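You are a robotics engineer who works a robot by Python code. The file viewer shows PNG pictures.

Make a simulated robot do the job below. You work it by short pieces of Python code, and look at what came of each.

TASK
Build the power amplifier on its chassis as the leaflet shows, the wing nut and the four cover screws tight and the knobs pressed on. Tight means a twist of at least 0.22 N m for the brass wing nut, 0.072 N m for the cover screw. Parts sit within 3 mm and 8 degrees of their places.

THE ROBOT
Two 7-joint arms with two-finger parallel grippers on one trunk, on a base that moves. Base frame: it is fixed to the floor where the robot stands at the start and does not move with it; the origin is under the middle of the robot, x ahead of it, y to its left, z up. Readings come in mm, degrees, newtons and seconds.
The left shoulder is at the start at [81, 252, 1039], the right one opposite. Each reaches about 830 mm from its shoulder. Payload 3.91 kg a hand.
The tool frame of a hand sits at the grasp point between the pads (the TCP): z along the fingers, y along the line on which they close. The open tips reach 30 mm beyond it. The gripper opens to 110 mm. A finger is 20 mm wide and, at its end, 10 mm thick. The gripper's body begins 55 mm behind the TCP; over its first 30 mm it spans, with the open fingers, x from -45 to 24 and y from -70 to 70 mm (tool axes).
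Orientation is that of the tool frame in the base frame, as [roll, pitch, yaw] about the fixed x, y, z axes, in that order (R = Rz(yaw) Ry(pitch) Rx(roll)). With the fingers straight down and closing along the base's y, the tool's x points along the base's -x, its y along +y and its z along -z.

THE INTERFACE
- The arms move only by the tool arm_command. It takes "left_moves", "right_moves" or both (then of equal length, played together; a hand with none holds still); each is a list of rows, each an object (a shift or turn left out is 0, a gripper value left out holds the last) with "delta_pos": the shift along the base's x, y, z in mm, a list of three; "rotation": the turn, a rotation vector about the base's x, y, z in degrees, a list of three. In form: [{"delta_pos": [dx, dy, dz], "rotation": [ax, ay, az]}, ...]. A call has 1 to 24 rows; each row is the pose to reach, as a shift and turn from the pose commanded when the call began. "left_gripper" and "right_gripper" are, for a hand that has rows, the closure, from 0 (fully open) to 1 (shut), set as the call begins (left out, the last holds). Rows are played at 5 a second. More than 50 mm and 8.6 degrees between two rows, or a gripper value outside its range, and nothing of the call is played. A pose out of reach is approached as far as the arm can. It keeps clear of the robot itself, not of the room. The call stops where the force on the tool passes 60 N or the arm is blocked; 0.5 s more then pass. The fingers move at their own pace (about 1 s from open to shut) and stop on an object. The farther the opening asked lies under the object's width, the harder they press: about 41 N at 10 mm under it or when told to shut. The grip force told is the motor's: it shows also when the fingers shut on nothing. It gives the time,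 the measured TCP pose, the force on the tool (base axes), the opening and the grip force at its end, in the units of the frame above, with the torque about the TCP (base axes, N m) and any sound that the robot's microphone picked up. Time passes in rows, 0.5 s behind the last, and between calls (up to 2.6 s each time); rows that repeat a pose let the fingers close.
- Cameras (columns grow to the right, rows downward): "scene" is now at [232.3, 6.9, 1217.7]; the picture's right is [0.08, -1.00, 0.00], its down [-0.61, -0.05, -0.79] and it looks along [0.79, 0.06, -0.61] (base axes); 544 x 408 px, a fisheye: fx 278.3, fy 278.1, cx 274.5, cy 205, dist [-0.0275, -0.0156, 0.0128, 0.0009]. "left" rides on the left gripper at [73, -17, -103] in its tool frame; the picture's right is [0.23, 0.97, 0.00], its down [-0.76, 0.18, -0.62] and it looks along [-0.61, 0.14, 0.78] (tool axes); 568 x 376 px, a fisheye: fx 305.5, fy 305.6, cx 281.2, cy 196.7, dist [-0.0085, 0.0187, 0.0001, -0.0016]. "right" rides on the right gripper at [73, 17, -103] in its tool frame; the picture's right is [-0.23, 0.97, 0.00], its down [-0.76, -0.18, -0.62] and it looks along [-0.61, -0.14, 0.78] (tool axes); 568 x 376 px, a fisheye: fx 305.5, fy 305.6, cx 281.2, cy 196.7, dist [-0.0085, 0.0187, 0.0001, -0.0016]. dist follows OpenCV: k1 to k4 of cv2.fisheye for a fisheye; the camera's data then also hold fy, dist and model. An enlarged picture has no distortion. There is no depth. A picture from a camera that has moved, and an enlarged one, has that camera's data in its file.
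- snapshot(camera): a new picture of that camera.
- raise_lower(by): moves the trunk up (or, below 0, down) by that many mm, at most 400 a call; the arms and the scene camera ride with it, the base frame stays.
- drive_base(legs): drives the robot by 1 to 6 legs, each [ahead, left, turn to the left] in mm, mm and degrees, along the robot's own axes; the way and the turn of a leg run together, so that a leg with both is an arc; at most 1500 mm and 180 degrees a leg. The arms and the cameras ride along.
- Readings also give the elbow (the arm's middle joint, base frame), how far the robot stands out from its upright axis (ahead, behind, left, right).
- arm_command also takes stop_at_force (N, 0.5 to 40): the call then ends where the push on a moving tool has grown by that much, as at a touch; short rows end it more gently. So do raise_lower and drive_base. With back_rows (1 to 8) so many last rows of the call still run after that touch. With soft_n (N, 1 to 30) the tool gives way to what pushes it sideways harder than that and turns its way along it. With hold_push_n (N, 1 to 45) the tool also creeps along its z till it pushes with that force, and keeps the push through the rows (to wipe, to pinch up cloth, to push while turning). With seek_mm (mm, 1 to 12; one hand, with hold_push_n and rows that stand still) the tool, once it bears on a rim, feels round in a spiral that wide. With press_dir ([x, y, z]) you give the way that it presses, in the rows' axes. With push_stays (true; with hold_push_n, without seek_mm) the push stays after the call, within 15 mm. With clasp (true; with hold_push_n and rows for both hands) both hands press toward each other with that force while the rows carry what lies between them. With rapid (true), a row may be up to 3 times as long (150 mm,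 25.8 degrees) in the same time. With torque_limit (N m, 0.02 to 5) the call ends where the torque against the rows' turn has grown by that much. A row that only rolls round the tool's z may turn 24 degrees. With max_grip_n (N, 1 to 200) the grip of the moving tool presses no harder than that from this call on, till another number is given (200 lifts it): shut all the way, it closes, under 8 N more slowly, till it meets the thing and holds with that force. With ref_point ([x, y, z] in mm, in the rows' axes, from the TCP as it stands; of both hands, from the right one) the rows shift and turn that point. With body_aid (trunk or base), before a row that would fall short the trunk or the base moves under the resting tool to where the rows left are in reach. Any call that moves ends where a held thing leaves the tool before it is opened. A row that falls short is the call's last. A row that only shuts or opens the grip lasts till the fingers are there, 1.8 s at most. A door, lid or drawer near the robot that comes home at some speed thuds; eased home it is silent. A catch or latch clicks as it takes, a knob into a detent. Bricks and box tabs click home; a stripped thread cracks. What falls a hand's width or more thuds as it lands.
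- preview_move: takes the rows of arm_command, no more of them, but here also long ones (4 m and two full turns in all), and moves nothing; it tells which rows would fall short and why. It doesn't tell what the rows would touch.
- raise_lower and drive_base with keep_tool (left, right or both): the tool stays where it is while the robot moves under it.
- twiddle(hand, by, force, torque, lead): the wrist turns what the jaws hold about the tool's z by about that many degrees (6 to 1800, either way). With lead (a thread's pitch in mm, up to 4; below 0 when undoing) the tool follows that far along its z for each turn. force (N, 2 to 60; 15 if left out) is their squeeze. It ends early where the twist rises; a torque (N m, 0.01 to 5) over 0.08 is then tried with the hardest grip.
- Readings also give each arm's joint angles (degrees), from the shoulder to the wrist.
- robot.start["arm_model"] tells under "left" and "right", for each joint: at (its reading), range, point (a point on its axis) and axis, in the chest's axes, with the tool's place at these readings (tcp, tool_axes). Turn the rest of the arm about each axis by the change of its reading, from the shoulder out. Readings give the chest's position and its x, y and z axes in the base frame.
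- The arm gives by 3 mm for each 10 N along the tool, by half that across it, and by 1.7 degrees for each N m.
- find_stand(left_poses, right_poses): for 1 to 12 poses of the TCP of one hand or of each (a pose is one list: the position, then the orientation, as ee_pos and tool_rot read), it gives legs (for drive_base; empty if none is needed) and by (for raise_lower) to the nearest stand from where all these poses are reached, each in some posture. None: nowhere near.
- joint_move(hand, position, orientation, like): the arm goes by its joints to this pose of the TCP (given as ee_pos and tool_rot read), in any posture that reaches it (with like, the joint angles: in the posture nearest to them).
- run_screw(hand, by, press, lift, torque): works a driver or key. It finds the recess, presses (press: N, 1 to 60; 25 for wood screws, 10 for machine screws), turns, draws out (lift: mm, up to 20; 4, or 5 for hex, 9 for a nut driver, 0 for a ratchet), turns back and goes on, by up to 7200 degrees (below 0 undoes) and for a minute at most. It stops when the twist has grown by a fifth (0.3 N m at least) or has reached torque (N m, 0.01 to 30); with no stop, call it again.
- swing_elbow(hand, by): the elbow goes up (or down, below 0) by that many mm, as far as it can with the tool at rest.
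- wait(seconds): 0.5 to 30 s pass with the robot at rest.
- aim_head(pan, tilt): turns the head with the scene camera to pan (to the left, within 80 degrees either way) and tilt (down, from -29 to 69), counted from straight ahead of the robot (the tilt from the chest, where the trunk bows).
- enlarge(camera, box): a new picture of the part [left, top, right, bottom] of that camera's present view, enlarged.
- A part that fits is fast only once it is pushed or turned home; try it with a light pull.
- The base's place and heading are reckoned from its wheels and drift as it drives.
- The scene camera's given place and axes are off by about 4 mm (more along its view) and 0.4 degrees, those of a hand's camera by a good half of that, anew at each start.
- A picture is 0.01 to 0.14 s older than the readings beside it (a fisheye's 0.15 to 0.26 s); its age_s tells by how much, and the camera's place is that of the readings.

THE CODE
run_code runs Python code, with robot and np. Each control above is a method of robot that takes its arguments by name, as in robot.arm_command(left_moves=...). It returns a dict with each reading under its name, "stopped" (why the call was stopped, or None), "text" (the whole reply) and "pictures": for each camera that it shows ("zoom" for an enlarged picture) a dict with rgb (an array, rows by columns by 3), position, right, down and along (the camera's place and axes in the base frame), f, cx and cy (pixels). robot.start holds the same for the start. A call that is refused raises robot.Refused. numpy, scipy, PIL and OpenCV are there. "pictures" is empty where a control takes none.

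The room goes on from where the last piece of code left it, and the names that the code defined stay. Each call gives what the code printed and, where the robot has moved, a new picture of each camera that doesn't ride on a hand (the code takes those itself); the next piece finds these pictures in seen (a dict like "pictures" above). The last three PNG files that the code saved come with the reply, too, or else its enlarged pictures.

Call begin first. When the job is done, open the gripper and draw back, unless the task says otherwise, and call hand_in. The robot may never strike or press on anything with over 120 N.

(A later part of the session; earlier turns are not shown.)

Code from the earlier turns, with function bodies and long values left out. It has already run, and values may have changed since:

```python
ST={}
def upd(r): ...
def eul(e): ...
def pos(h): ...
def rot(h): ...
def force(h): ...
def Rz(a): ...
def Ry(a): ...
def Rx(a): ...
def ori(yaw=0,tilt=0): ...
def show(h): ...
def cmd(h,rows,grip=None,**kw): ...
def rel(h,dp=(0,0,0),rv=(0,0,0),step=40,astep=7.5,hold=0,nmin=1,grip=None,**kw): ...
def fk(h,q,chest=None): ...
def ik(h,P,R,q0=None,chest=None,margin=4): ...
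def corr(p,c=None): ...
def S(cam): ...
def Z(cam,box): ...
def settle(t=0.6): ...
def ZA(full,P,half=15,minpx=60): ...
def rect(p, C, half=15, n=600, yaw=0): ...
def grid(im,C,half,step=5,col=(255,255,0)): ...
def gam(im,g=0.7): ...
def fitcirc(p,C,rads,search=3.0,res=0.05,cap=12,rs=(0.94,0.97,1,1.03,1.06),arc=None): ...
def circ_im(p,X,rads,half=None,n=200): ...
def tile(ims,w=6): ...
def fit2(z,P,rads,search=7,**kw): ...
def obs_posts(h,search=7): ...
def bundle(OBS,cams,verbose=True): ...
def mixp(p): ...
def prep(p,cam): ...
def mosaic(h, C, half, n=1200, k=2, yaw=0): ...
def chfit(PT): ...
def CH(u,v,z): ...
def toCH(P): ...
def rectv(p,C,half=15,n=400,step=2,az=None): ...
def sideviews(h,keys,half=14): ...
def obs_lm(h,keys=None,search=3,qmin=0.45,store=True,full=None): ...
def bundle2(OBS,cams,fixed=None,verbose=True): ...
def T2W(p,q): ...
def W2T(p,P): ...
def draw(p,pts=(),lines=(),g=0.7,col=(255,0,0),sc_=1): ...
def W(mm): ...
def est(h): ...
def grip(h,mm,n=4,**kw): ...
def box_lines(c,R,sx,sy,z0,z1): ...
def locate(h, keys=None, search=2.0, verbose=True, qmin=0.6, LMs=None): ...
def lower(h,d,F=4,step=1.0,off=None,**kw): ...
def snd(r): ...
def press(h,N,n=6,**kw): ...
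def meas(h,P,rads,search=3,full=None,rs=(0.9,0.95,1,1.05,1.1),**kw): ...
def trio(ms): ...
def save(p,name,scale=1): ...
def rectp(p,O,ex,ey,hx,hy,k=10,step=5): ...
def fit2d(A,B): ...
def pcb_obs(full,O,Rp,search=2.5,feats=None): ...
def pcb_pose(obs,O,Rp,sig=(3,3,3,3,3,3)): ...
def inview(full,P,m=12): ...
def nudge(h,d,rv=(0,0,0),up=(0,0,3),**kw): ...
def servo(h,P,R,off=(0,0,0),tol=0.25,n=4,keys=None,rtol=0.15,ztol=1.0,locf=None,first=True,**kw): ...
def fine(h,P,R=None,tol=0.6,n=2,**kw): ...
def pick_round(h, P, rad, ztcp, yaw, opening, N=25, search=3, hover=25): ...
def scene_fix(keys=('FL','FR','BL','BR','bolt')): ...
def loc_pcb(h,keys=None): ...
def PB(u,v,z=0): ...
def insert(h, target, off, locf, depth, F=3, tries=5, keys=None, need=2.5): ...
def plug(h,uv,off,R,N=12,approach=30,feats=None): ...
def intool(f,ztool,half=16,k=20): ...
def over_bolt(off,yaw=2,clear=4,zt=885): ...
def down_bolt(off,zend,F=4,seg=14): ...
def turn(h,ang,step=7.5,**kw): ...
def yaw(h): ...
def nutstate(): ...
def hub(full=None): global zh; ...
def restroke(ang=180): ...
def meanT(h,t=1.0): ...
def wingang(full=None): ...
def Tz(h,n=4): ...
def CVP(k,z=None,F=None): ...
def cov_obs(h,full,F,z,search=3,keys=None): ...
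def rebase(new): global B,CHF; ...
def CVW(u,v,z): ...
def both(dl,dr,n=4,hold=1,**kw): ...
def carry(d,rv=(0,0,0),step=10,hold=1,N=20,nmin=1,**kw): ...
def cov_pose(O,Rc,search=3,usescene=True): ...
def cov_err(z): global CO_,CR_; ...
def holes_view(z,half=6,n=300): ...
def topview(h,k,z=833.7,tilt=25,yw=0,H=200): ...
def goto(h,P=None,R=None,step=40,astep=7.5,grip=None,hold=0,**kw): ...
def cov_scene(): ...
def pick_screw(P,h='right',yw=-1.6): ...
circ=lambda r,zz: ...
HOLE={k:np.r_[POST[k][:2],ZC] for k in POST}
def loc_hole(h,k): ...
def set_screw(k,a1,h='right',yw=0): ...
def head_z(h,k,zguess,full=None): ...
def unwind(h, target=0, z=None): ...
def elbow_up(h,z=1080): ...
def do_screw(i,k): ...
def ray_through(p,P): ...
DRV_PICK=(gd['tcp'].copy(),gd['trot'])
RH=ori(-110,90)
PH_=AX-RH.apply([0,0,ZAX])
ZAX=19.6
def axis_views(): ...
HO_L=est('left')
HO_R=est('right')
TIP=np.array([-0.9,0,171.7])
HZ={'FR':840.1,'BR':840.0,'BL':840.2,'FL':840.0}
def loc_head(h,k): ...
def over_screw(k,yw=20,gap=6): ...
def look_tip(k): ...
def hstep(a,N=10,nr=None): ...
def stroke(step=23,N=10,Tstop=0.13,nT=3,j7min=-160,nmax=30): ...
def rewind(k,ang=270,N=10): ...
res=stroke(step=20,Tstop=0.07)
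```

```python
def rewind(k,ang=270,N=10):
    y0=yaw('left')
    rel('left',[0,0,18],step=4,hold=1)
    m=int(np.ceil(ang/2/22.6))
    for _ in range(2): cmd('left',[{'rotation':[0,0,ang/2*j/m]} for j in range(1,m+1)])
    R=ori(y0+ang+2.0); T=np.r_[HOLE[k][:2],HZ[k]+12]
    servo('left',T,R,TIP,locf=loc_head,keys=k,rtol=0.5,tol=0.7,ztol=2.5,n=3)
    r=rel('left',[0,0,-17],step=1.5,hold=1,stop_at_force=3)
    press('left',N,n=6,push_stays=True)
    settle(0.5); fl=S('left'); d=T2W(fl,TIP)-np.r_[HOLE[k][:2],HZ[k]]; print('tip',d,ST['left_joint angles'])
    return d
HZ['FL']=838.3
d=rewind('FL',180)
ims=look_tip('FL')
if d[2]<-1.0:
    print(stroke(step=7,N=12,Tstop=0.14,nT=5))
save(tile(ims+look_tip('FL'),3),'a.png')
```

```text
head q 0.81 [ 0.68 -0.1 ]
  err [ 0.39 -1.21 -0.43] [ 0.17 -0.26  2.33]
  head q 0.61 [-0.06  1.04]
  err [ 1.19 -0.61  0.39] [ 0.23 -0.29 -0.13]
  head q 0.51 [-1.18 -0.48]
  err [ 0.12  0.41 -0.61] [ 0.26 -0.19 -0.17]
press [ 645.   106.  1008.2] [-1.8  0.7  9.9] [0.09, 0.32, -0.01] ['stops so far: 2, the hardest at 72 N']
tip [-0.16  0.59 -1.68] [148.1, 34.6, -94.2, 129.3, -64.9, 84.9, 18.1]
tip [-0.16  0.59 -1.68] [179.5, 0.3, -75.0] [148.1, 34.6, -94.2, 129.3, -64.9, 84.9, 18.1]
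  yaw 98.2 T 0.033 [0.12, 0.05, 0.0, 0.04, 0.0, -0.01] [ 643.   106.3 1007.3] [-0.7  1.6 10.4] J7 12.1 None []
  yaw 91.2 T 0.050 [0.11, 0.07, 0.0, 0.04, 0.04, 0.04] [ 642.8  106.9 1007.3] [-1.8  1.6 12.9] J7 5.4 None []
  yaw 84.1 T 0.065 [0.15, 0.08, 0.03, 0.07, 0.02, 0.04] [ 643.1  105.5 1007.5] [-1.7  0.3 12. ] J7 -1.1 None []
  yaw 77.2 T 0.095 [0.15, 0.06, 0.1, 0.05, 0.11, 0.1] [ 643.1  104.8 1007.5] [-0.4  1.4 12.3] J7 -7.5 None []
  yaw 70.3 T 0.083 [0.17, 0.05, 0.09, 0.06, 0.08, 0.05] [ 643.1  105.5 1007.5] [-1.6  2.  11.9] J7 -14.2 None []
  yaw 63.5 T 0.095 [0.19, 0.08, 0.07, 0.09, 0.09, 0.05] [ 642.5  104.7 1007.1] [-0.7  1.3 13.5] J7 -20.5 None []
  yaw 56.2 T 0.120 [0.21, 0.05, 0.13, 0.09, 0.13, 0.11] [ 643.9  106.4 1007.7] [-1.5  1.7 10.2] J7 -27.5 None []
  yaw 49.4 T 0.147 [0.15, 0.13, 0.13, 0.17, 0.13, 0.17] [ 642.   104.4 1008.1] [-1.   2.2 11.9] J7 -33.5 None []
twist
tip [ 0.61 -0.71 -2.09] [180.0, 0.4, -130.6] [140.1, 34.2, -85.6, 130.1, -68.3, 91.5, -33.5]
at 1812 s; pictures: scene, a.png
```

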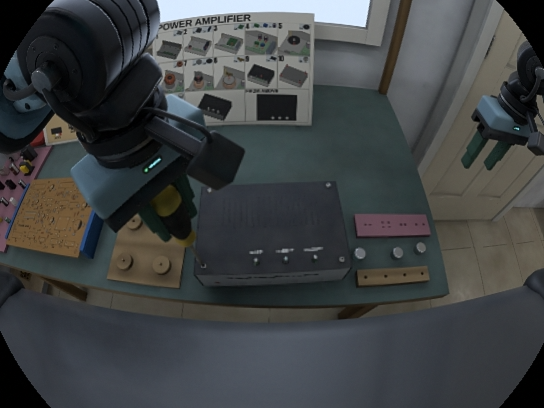

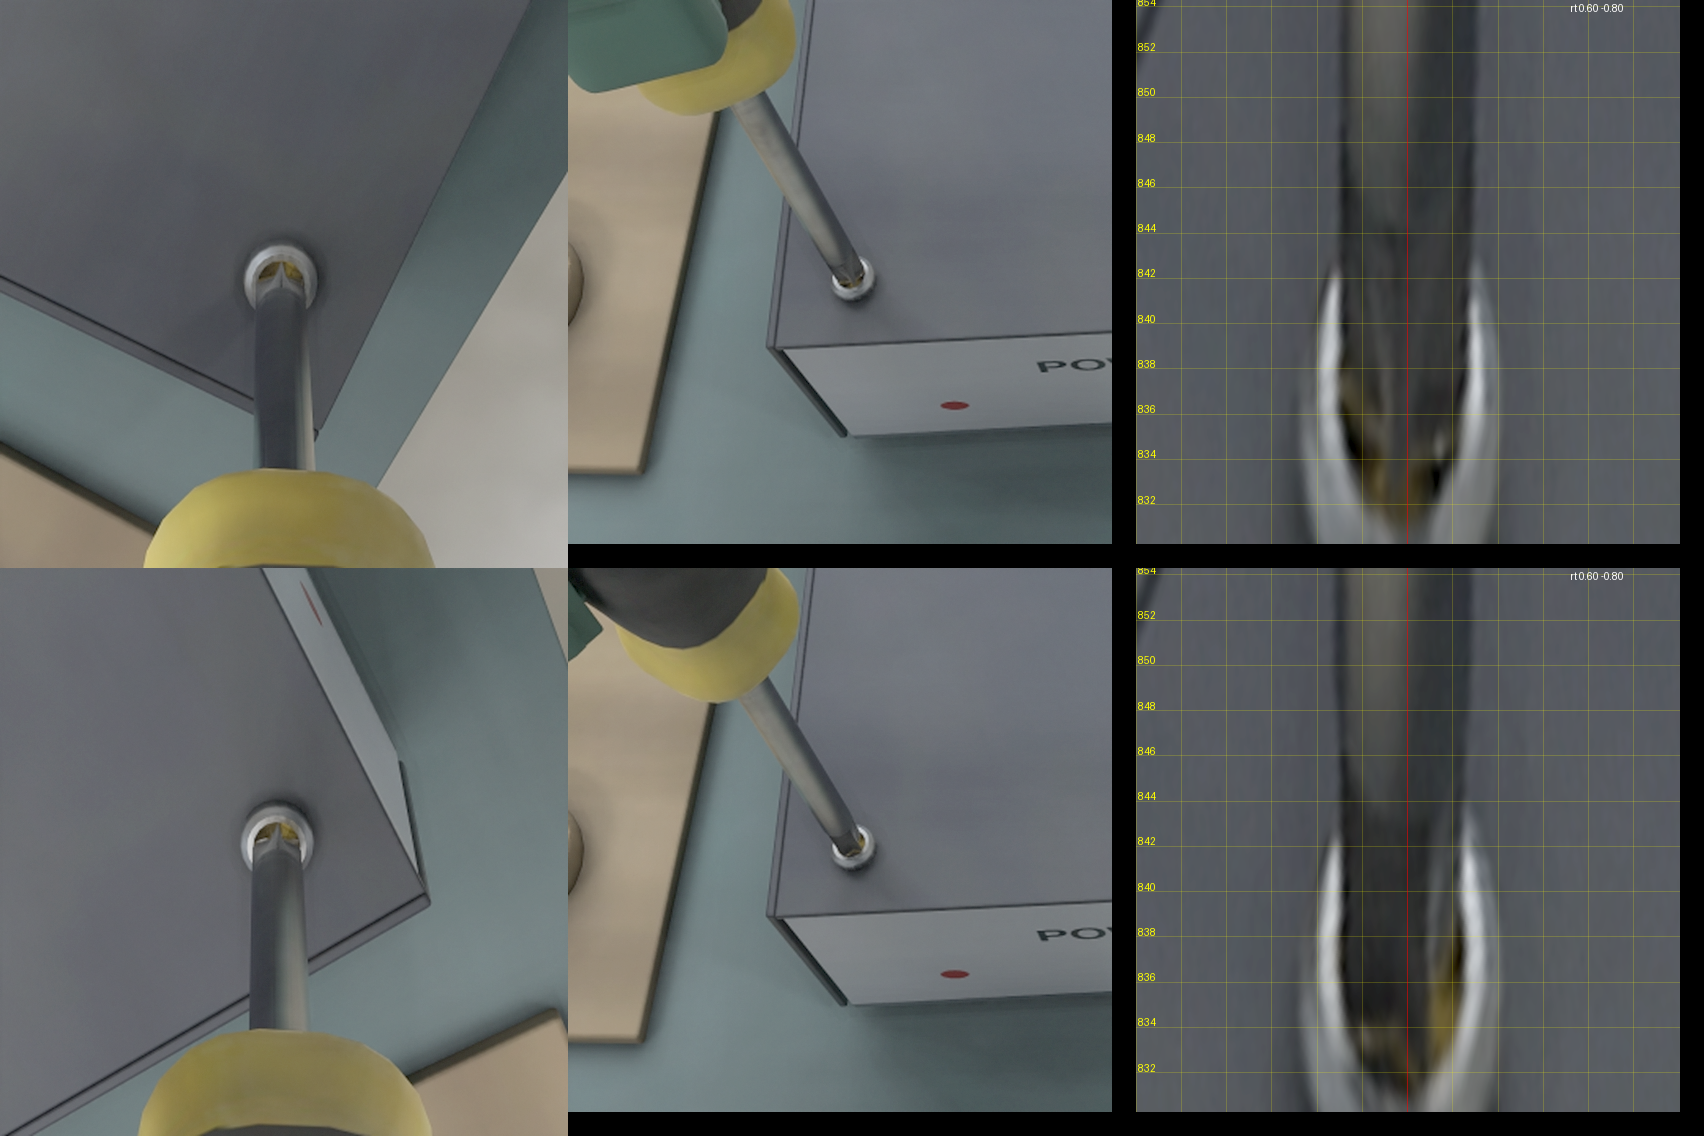

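```python
print('sustained',Tz('left',8))
def lift_out():
    cmd('left',[{'rotation':[0,0,1.0],'delta_pos':[0,0,z]} for z in (0,2,5,10,15,20)])
lift_out()
ims=look_tip('FL')
ims+=over_screw('FR',yw=0)
save(tile(ims,3),'a.png'); show('left')
```

```text
sustained 0.125
tip [-0.95 -1.09 12.32] [-180.0, -0.1, -129.9] [141.2, 34.3, -83.9, 129.0, -66.0, 92.7, -33.6]
  head q 0.95 [0.   0.34]
  err [-0.02 -0.46 -0.19] [ 0.28 -0.23  0.28]
tip [-0.48  0.78  6.74] [-179.7, -0.2, 179.7] [137.1, -3.9, -82.2, 96.9, -73.1, 94.1, -77.5]
left pos [ 651.1 -106.6 1018.9] rot [-179.7, -0.2, 179.7] F [ 0.  -0.3 -1.3] T [-0.01, 0.01, 0.02] w 28.8 g 41.3 J [137.1, -3.9, -82.2, 96.9, -73.1, 94.1, -77.5] stop: None
at 1825 s; pictures: scene, a.png
```

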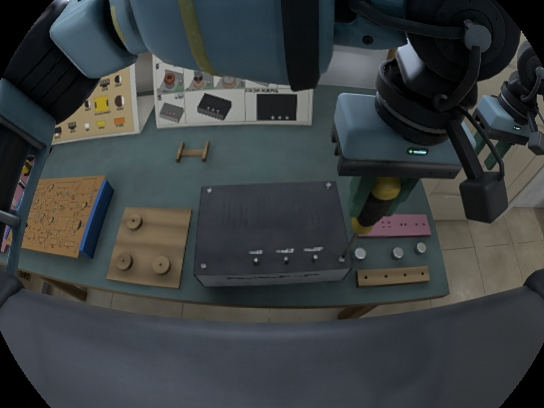

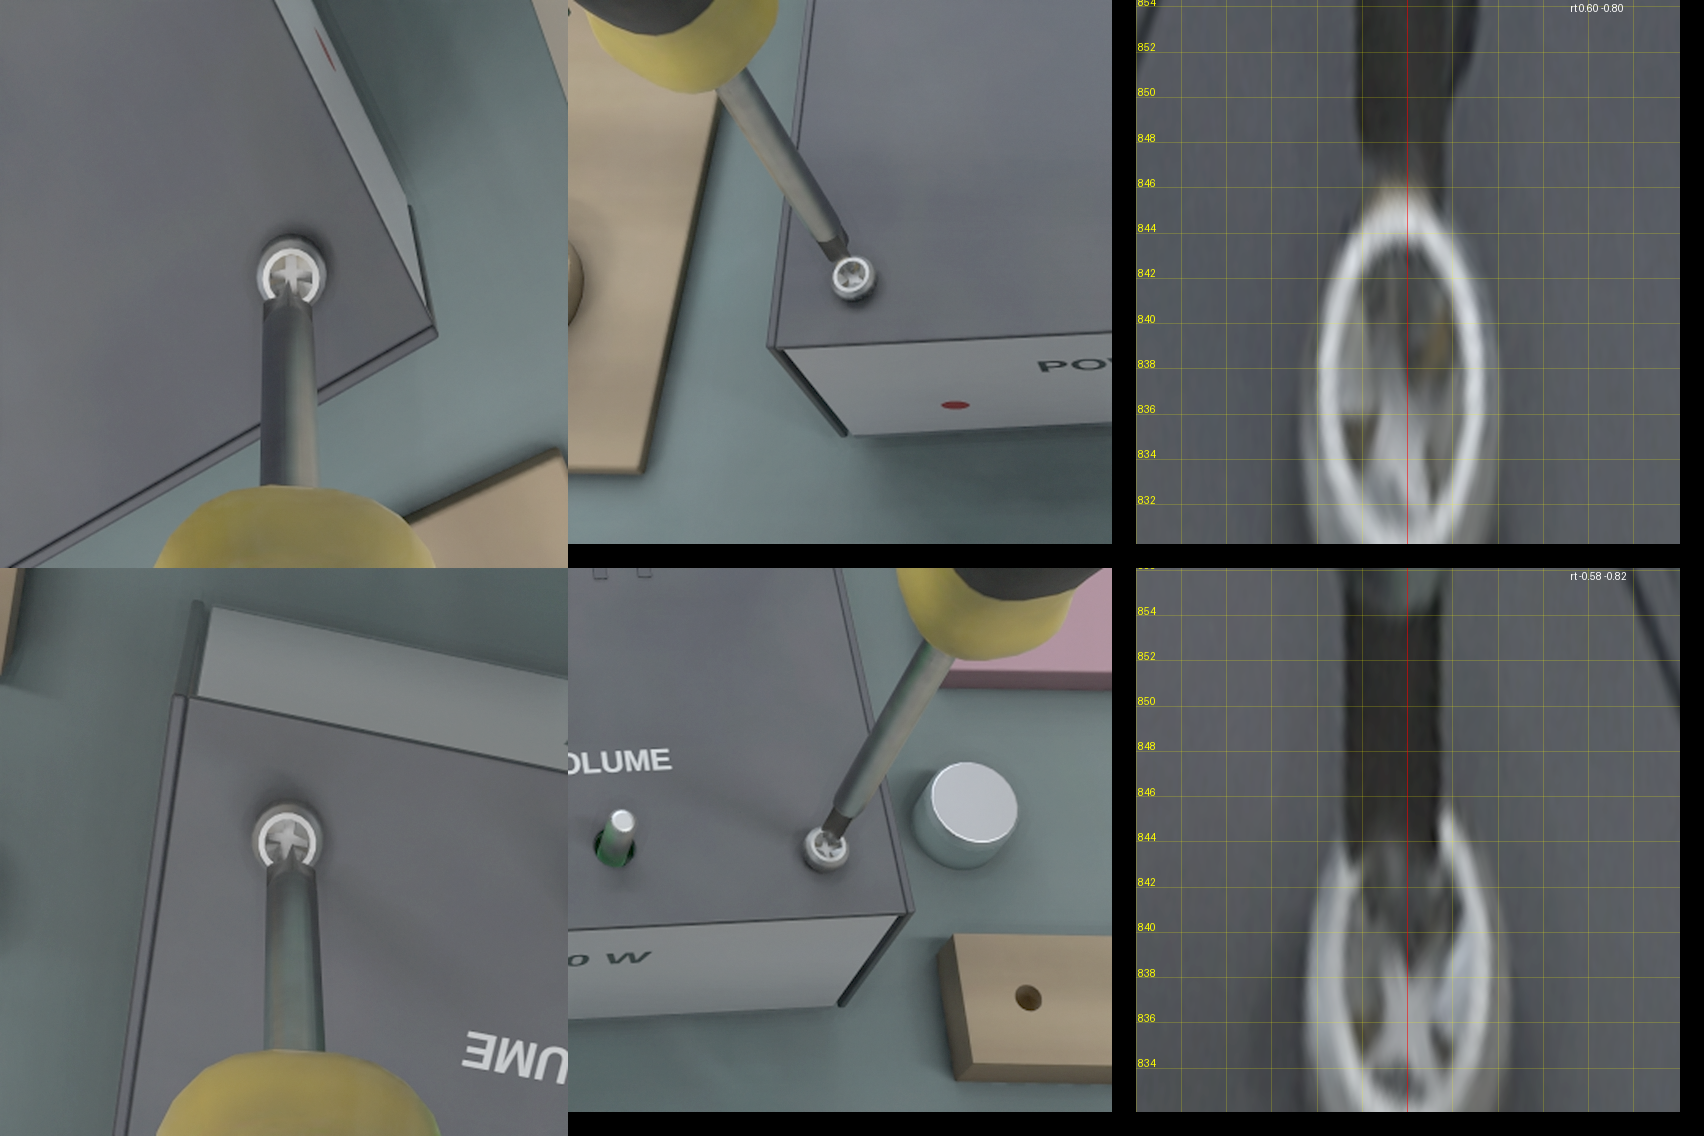

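```python
rel('right',[0,-60,0],step=20)
def drive(k,by=650):
    r=upd(robot.run_screw(hand='left',by=by,press=10,lift=4,torque=0.16))
    print([l for l in r['text'].split('\n') if l.split(':')[0] in('turned','stopped') or 'amiss' in l or 'heard' in l or 'sound' in l], r['text'].split('\n')[-2:], r['stopped'])
    show('left')
    HZ[k]=838.5
    press('left',10,n=6,push_stays=True)
    settle(0.5); fl=S('left'); d=T2W(fl,TIP)-np.r_[HOLE[k][:2],HZ[k]]; print('tip',d)
    return d
d=drive('FR')
save(tile(look_tip('FR'),3),'a.png')
```

```text
['turned: 649.0'] ['stops so far: 2, the hardest at 72 N', 'turned: 649.0'] None
left pos [ 651.7 -109.4 1009.6] rot [-179.8, -0.5, 177.5] F [-0.5  1.  -0.1] T [0.01, 0.0, 0.01] w 28.8 g 41.2 J [130.5, -5.0, -77.8, 97.2, -78.8, 99.7, -78.0] stop: None
press [ 651.9 -107.9 1009.1] [-1.   0.2  9. ] [0.08, 0.03, -0.02] ['stops so far: 2, the hardest at 72 N']
tip [-0.25  0.91 -0.94]
tip [-0.25  0.91 -0.94] [-179.9, -0.4, 177.6] [130.3, -5.0, -77.9, 97.4, -79.0, 99.5, -77.9]
at 1878 s; pictures: scene, a.png
```

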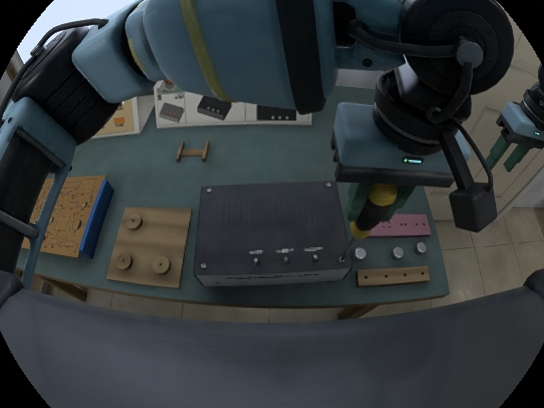

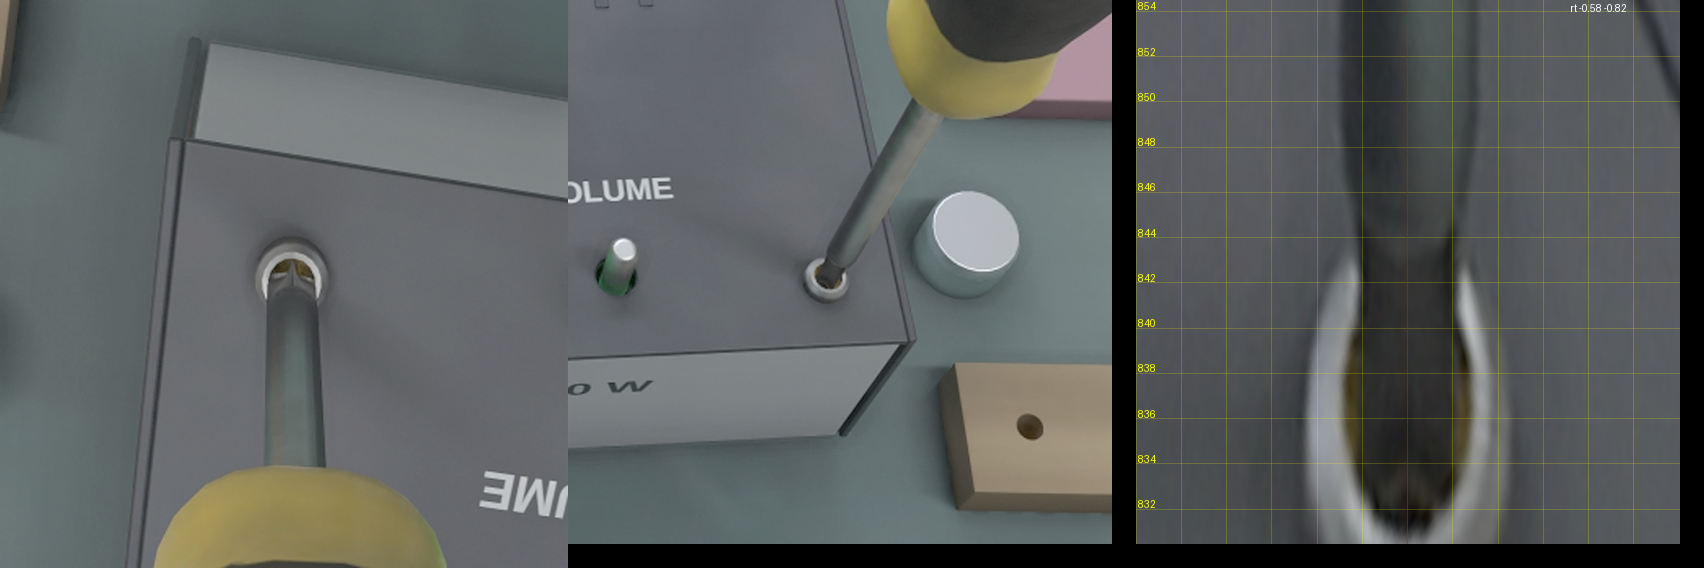

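```python
def finish(k):
    mode=0
    for it in range(5):
        if mode==0:
            res=stroke(step=20,Tstop=0.06); print(res)
            if res=='twist': mode=1
        if mode==1:
            res=stroke(step=7,N=12,Tstop=0.14,nT=5); print(res)
            if res=='twist': print('sustained',Tz('left',8)); return True
        if res!='end': return False
        d=rewind(k,270 if mode==0 else 180)
        if d[2]>-0.3: print('not in?'); return False
    return False
ok=finish('FR'); print(ok)
save(tile(look_tip('FR'),3),'a.png')
```

```text
yaw -22.5 T -0.013 [-0.01, 0.01, -0.03, -0.02] [ 650.8 -108.1 1006.6] [0.  1.  9.5] J7 -97.9 None []
  yaw -42.3 T 0.013 [0.03, 0.02, -0.01, 0.01] [ 651.9 -107.9 1007.7] [0.3 0.4 9.3] J7 -117.7 None []
  yaw -62.4 T 0.038 [0.11, 0.02, -0.01, 0.03] [ 653.2 -108.1 1007.7] [ 0.  -0.2  9.2] J7 -137.8 None []
  yaw -82.3 T 0.050 [0.12, 0.03, 0.02, 0.03] [ 652.5 -109.2 1007.3] [0.1 0.2 8.7] J7 -157.5 None []
end
  head q 0.73 [0.88 0.16]
  err [-1.65  0.31  0.39] [-0.24  0.38  2.15]
  head q 0.78 [-0.68 -0.56]
  err [-0.7  -0.54 -0.6 ] [-0.35  0.56  0.11]
  head q 0.86 [-0.32 -1.5 ]
  err [0.56 0.39 0.42] [-0.34 -0.07  0.18]
press [ 652.7 -109.6 1009.1] [-0.1  0.2  8.3] [0.04, -0.02, -0.02] ['stops so far: 2, the hardest at 72 N']
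tip [ 0.2   0.65 -1.42] [150.4, -4.2, -95.2, 96.7, -61.6, 80.5, 107.0]
  yaw 169.9 T 0.088 [0.16, 0.07, 0.07, 0.05] [ 651.5 -109.8 1007.6] [-0.1  0.6  9.1] J7 88.9 None []
twist
  yaw 163.0 T 0.098 [0.09, 0.12, 0.09, 0.09, 0.1, 0.1] [ 651.8 -109.8 1007.6] [-0.5  0.5 10.6] J7 82.2 None []
  yaw 156.1 T 0.098 [0.18, 0.1, 0.09, 0.07, 0.07, 0.08] [ 651.6 -109.8 1007.6] [-0.5  0.7 11.4] J7 75.8 None []
  yaw 149.1 T 0.077 [0.16, 0.05, 0.09, 0.05, 0.05, 0.06] [ 651.4 -109.7 1007.6] [ 0.2  1.4 11.5] J7 69.3 None []
  yaw 141.8 T 0.077 [0.16, 0.08, 0.04, 0.08, 0.05, 0.05] [ 651.1 -110.3 1008.4] [-0.8  1.  11.1] J7 62.4 None []
  yaw 135.4 T 0.180 [0.23, 0.17, 0.2, 0.13, 0.18, 0.17] [ 651.7 -110.9 1008.6] [-0.4 -0.5 11.8] J7 56.0 None []
twist
sustained 0.111
True
tip [ 0.03  0.28 -1.71] [-179.6, 0.1, -44.9] [143.5, -4.3, -89.0, 96.5, -68.1, 87.2, 55.7]
at 1927 s; pictures: scene, a.png
```

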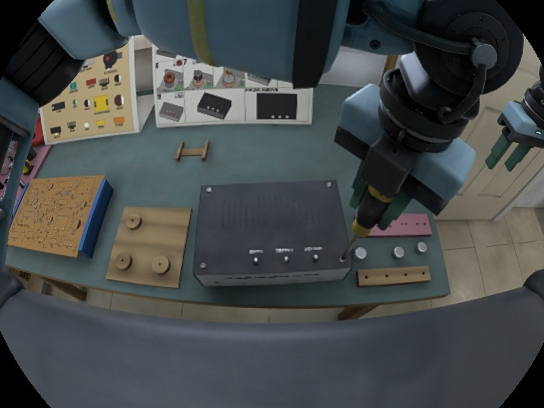

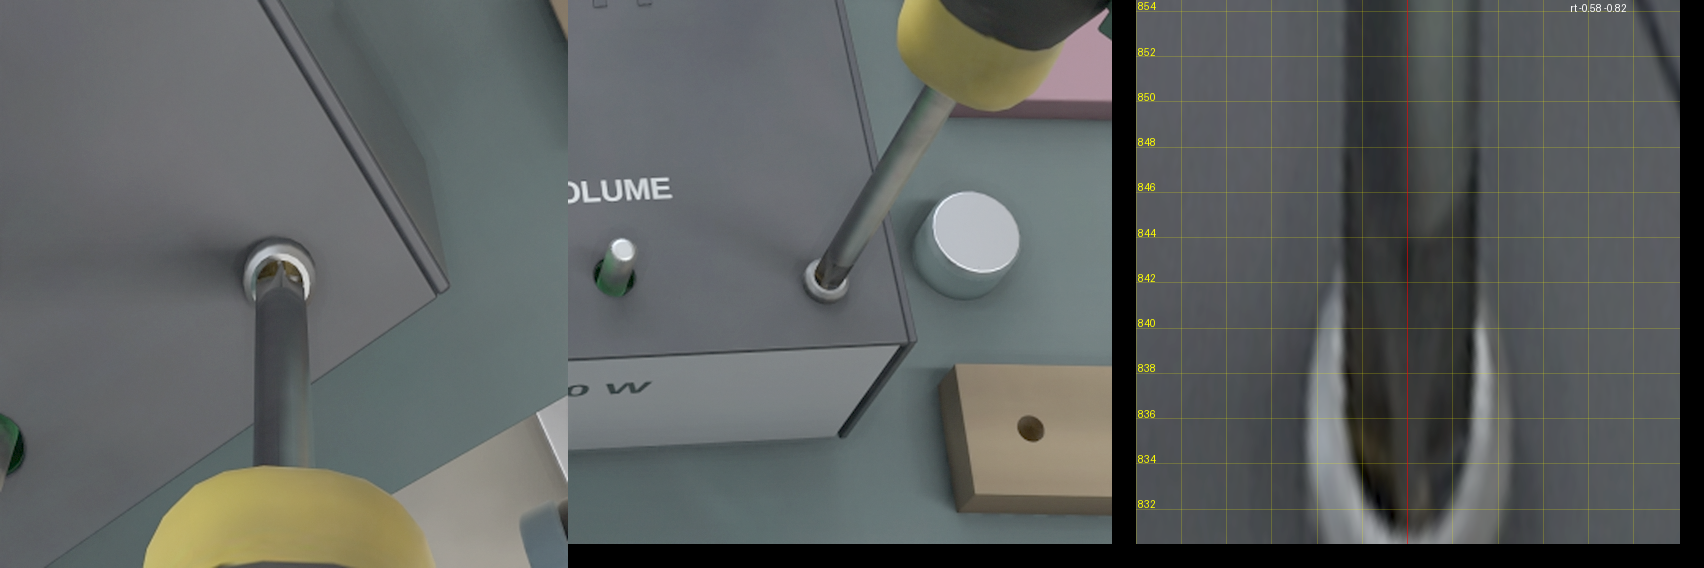

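```python
r=hstep(3,12); print(ST['left_ft_torque'],snd(r)[1:],'sustained',Tz('left',4),Tz('left',6))
lift_out()
ims=look_tip('FR')
ims+=over_screw('BR',yw=60)
save(tile(ims,3),'a.png'); show('left')
```

```text
[0.09, 0.03, 0.26] [] sustained 0.085 0.093
tip [-1.45  0.4  11.78] [-179.7, 0.1, -47.2] [144.4, -4.2, -87.4, 95.8, -67.1, 88.9, 53.3]
  head q 1.00 [-0.64  0.66]
  err [-0.22 -1.2  -0.62] [ 0.07 -0.01 -0.05]
  head q 0.97 [ 1.02 -0.14]
  err [-0.45 -0.33 -0.15] [ 0.05 -0.   -0.02]
tip [0.27 0.14 5.44] [180.0, -0.1, -120.0] [134.5, -6.4, -84.4, 68.0, -79.2, 98.6, -43.9]
left pos [ 795.9 -104.1 1017. ] rot [180.0, -0.1, -120.0] F [ 1.  -0.8 -0.6] T [-0.02, 0.0, -0.05] w 28.8 g 40.8 J [134.5, -6.4, -84.4, 68.0, -79.2, 98.6, -43.9] stop: None
at 1943 s; pictures: scene, a.png
```

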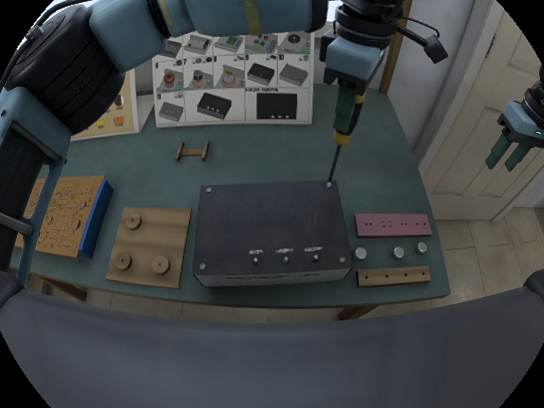

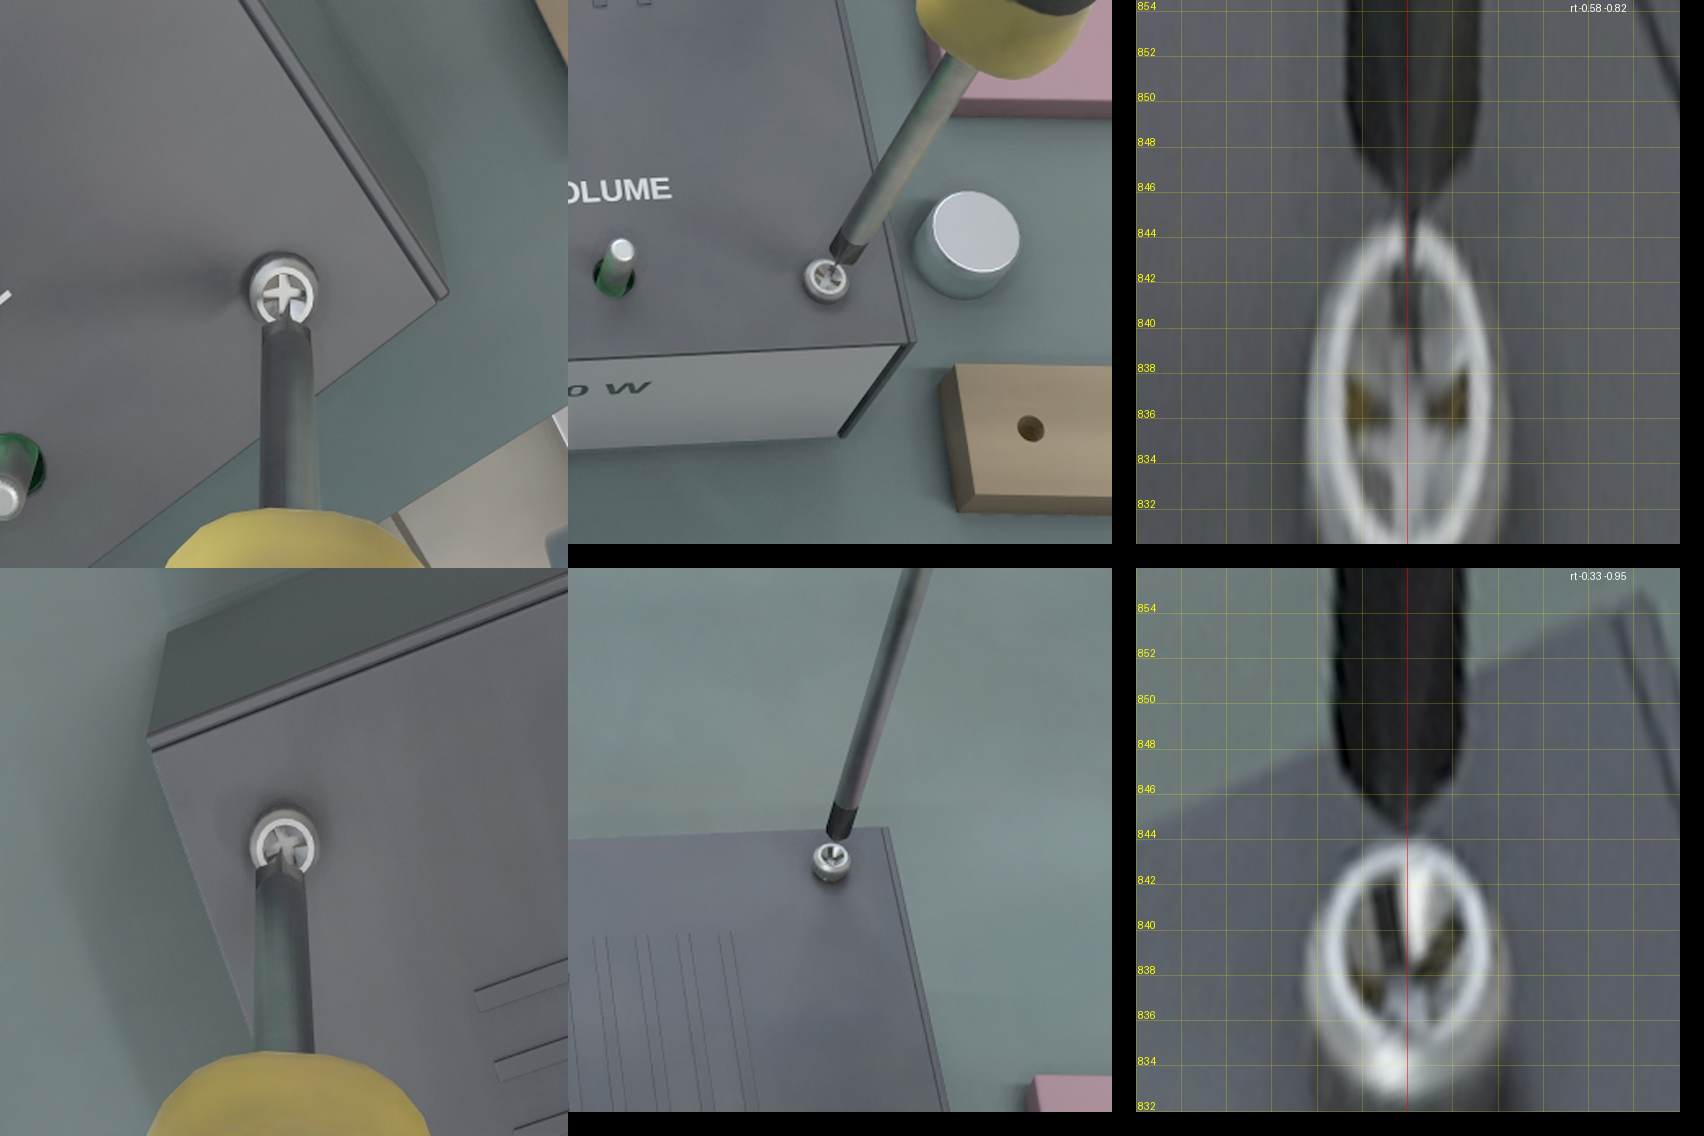

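```python
d=drive('BR',600)
ims=look_tip('BR')
if d[2]<-0.3: print(finish('BR'))
save(tile(ims+look_tip('BR'),3),'a.png')
```

```text
['turned: 599.0'] ['stops so far: 2, the hardest at 72 N', 'turned: 599.0'] None
left pos [ 795.  -103.1 1010.4] rot [180.0, -0.3, -134.2] F [-0.4 -0.1 -0.2] T [0.0, 0.0, -0.01] w 28.8 g 40.9 J [134.9, -6.1, -84.9, 68.5, -78.6, 98.0, -57.8] stop: None
press [ 794.3 -102.6 1007.4] [0.3 0.1 8.1] [0.05, 0.0, 0.0] ['stops so far: 2, the hardest at 72 N']
tip [-0.92  0.36 -2.5 ]
tip [-0.92  0.36 -2.5 ] [-179.9, -0.3, -134.2] [134.7, -6.0, -85.0, 68.9, -78.8, 97.7, -57.6]
  yaw 25.6 T 0.005 [0.02, 0.0, -0.03, 0.03] [ 794.2 -102.7 1007.3] [-0.3  0.6 11. ] J7 -77.8 None []
  yaw 6.2 T -0.018 [-0.03, -0.02, 0.01, -0.03] [ 794.4 -102.5 1007.3] [-0.4 -1.   8.6] J7 -97.3 None []
  yaw -14.1 T 0.005 [0.02, 0.0, -0.01, 0.01] [ 796.2 -102.6 1008.1] [-1.   0.   8.8] J7 -117.8 None []
  yaw -34.1 T -0.015 [0.0, -0.03, -0.01, -0.02] [ 795.3 -104.6 1007.9] [0.2 0.6 7.3] J7 -138.0 None []
  yaw -54.0 T 0.013 [0.04, 0.01, 0.0, 0.0] [ 794.5 -102.1 1007.6] [0.4 0.9 9.7] J7 -156.9 None []
end
  head q 0.91 [ 1.4 -1.1]
  err [-0.79  1.33  0.7 ] [-0.23  0.49  2.17]
  head q 0.84 [ 0.08 -0.42]
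  err [ 0.12 -0.33  0.74] [-0.19  0.48 -0.09]
press [ 794.3 -101.1 1007.9] [-0.2 -0.2  7.4] [-0.05, -0.07, 0.01] ['stops so far: 2, the hardest at 72 N']
tip [-0.44  0.8  -2.06] [143.6, -5.8, -96.9, 69.8, -67.1, 89.1, 112.4]
  yaw -161.6 T -0.005 [0.01, -0.03, -0.01, 0.01] [ 794.3 -100.  1008.5] [ 0.4 -0.6  9.4] J7 93.2 None []
  yaw 178.4 T 0.010 [0.01, 0.01, 0.0, 0.02] [ 796.3 -101.7 1007.9] [-1.3 -0.6  9.8] J7 72.9 None []
  yaw 158.2 T -0.007 [0.02, -0.01, -0.03, -0.01] [ 795.9 -101.7 1007. ] [-1.1 -0.6 10. ] J7 53.5 None []
  yaw 138.1 T 0.007 [0.03, 0.01, -0.01, 0.0] [ 796.3 -101.8 1007. ] [-1.1  0.3 10.5] J7 33.6 None []
  yaw 118.0 T 0.018 [0.02, 0.05, -0.01, 0.01] [ 796.5 -101.1 1007.4] [-0.9 -1.3  9.4] J7 13.3 None []
  yaw 98.1 T 0.062 [0.12, 0.08, 0.03, 0.02] [ 796.8 -100.7 1007.4] [-1.6 -0.2  7.3] J7 -6.5 None []
twist
  yaw 91.0 T 0.043 [0.15, 0.03, 0.05, 0.03, -0.01, 0.01] [ 796.2 -102.  1007.4] [-1.9 -0.8  9.5] J7 -13.2 None []
  yaw 84.3 T 0.055 [0.13, 0.05, 0.06, 0.01, 0.05, 0.03] [ 797.3 -103.2 1006.9] [-1.6  0.   9.6] J7 -20.3 None []
  yaw 77.1 T 0.042 [0.16, 0.07, 0.04, -0.05, 0.02, 0.01] [ 797.2 -102.6 1008.6] [-0.7  0.   9.6] J7 -27.4 None []
  yaw 70.2 T 0.080 [0.15, 0.09, 0.08, 0.03, 0.06, 0.07] [ 797.3 -102.6 1008.6] [-1.1  0.1 11.8] J7 -34.4 None []
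  yaw 63.3 T 0.102 [0.18, 0.09, 0.11, 0.1, 0.07, 0.06] [ 797.3 -102.5 1008.1] [-1.9  1.3 11.6] J7 -41.3 None []
  yaw 56.2 T 0.060 [0.19, 0.07, 0.06, 0.04, 0.0, 0.0] [ 797.3 -102.4 1007.5] [ 0.1  0.1 11.3] J7 -48.0 None []
  yaw 49.1 T 0.130 [0.24, 0.17, 0.07, 0.09, 0.12, 0.09] [ 798.3 -103.1 1008. ] [-2.1  0.5 11.2] J7 -55.7 None []
  yaw 42.1 T 0.087 [0.2, 0.1, 0.07, 0.11, 0.03, 0.01] [ 797.7 -102.7 1008. ] [-2.  -0.2 12.7] J7 -62.4 None []
  yaw 35.2 T 0.090 [0.25, 0.11, 0.03, 0.06, 0.05, 0.04] [ 795.7 -102.6 1008.6] [-1.2  0.8  9.8] J7 -68.8 None []
  yaw 28.2 T 0.180 [0.33, 0.13, 0.16, 0.17, 0.15, 0.14] [ 797.5 -103.7 1007.5] [-0.9  0.3 12.6] J7 -76.1 None []
twist
sustained 0.114
True
tip [ 0.28 -0.15 -2.48] [179.6, -0.6, -151.8] [133.8, -6.9, -83.2, 66.9, -80.2, 99.8, -76.1]
at 2074 s; pictures: scene, a.png
```

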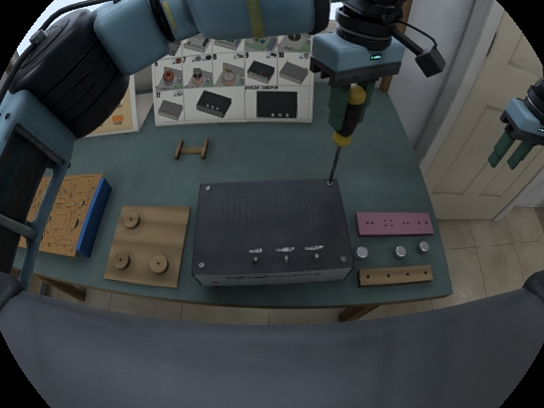

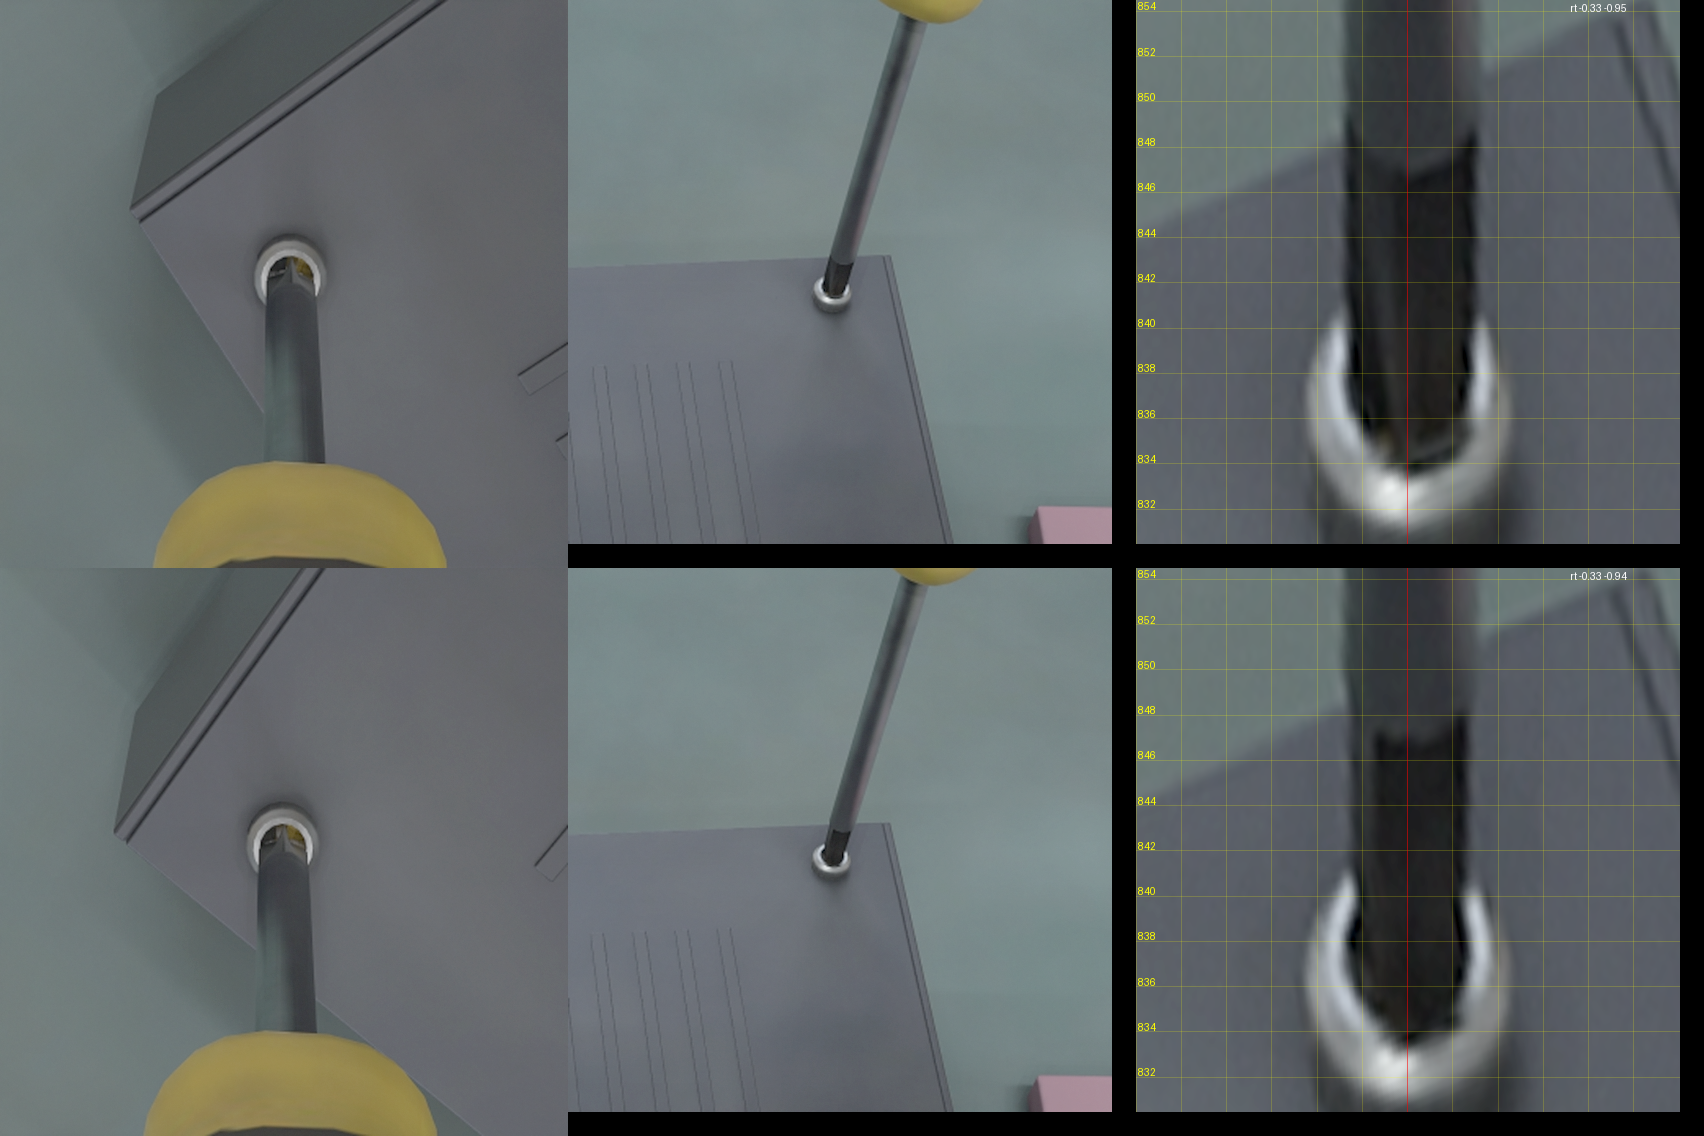

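```python
lift_out()
print(HO_L,HO_R,PH_,RH.as_euler('xyz',degrees=True),DRV_PICK,ZAX)
goto('left',[pos('left')[0],pos('left')[1],1050],step=15)
goto('left',[864.4,-22,1050],ori(-20),step=25)
show('left')
sc=S('scene')
ims=[draw(ZA(sc,np.r_[HOLE[k][:2],836],10,14),g=.6) for k in('BL','BR','FL','FR')]
save(tile(ims,2),'a.png')
```

```text
(array([863.9 , -22.65, 987.17]), Rotation.from_matrix(array([[-0.94,  0.35, -0.  ],
                            [ 0.35,  0.94,  0.  ],
                            [ 0.  ,  0.  , -1.  ]]))) (array([857.75, -39.69, 964.15]), Rotation.from_matrix(array([[ 0.  ,  0.94,  0.34],
                            [-0.  , -0.34,  0.94],
                            [ 1.  , -0.  ,  0.  ]]))) [857.71 -40.02 965.  ] [-110.  -90.    0.] (array([ 951.77, -274.26,  794.82]), Rotation.from_matrix(array([[-0.93,  0.35, -0.05],
                            [ 0.35,  0.94,  0.02],
                            [ 0.06,  0.  , -1.  ]]))) 19.6
left pos [ 863.5  -21.8 1049.6] rot [-179.8, -0.2, 160.1] F [ 1.  -0.6  0. ] T [-0.01, 0.01, 0.02] w 28.8 g 40.9 J [136.8, 1.2, -82.9, 60.8, -79.9, 103.7, -137.9] stop: None
at 2078 s; pictures: scene, a.png
```

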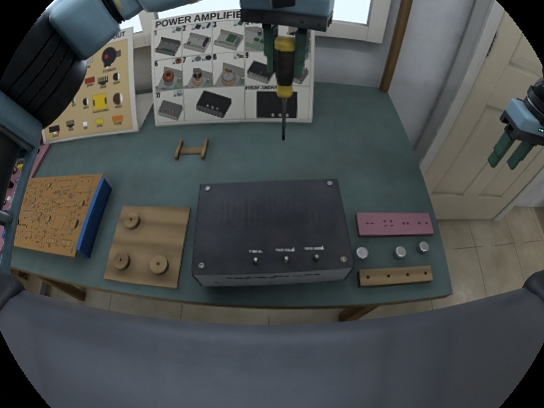

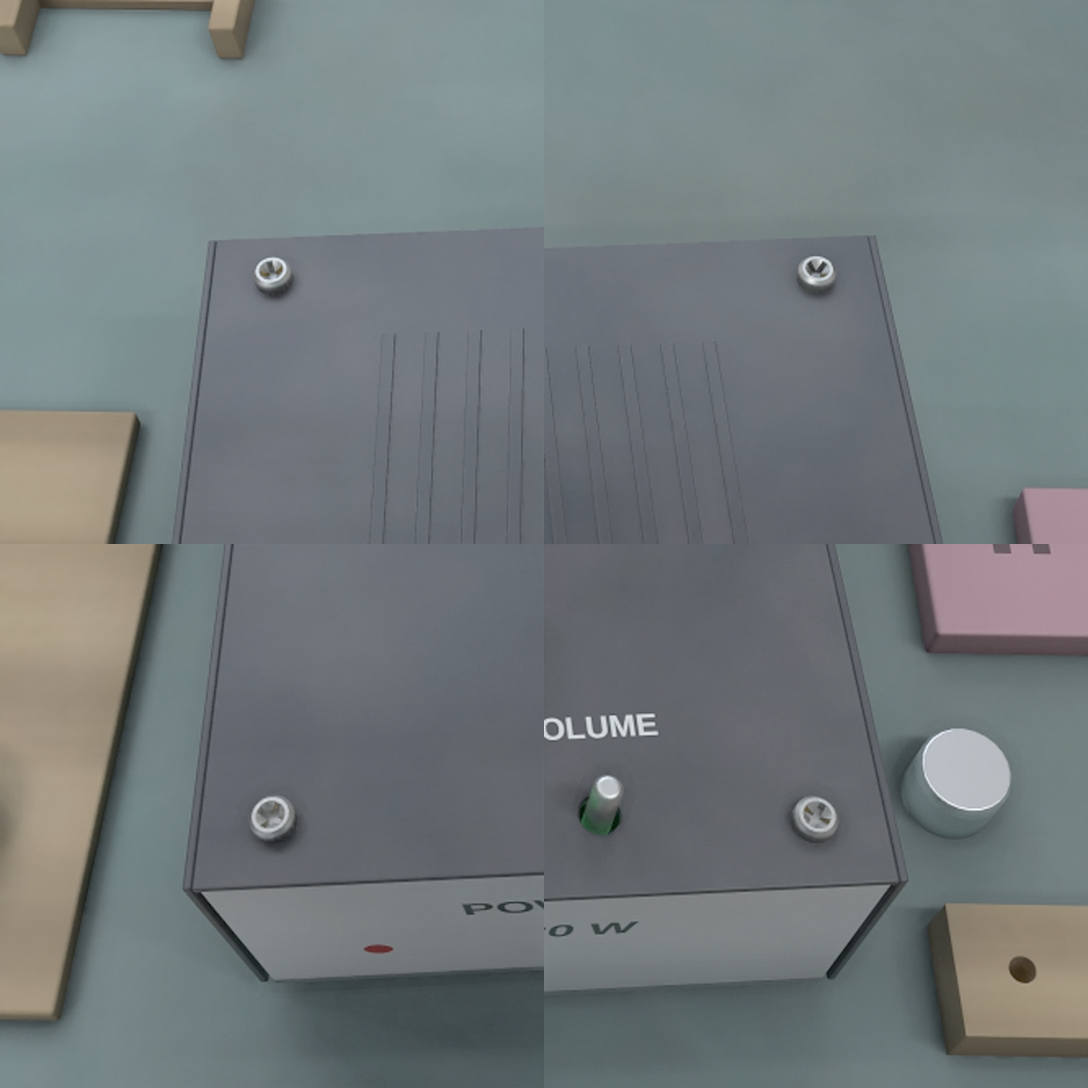

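```python
import warnings; warnings.filterwarnings('ignore')
goto('left',HO_L[0],HO_L[1],step=10,stop_at_force=5)
fine('left',HO_L[0],HO_L[1])
goto('right',[760,-360,985],ori(0),step=25)
goto('right',[790,-290,1000],ori(-100,10),step=25)
print(ST['right_joint angles'])
goto('right',[810,-200,1000],RH,step=15)
print(ST['right_joint angles'])
zt=RH.apply([0,0,1])
goto('right',PH_-zt*75,RH,step=10,stop_at_force=5)
fine('right',PH_-zt*75,RH)
show('left'); show('right')
save(tile([draw(S('right'),g=.7),draw(S('left'),g=.7)],2),'a.png')
```

```text
[116.3, 57.2, -62.4, 106.5, -80.7, 104.0, -29.0]
[66.8, 63.5, -35.7, 114.4, -36.0, 33.5, -69.9]
left pos [865.7 -25.1 986.8] rot [179.6, -0.4, 159.6] F [ 0.7  0.8 -1.1] T [-0.01, 0.01, -0.01] w 28.8 g 41.2 J [131.1, 2.3, -85.6, 65.1, -83.3, 98.8, -136.4] stop: None
right pos [ 831.1 -109.5  966.7] rot [141.8, -89.7, 108.0] F [-0.4  0.5 -0.9] T [-0.02, 0.0, -0.01] w 50.4 g 0.0 J [75.8, 51.6, -50.6, 112.5, -50.3, 23.3, -62.6] stop: None
at 2099 s; pictures: scene, a.png
```

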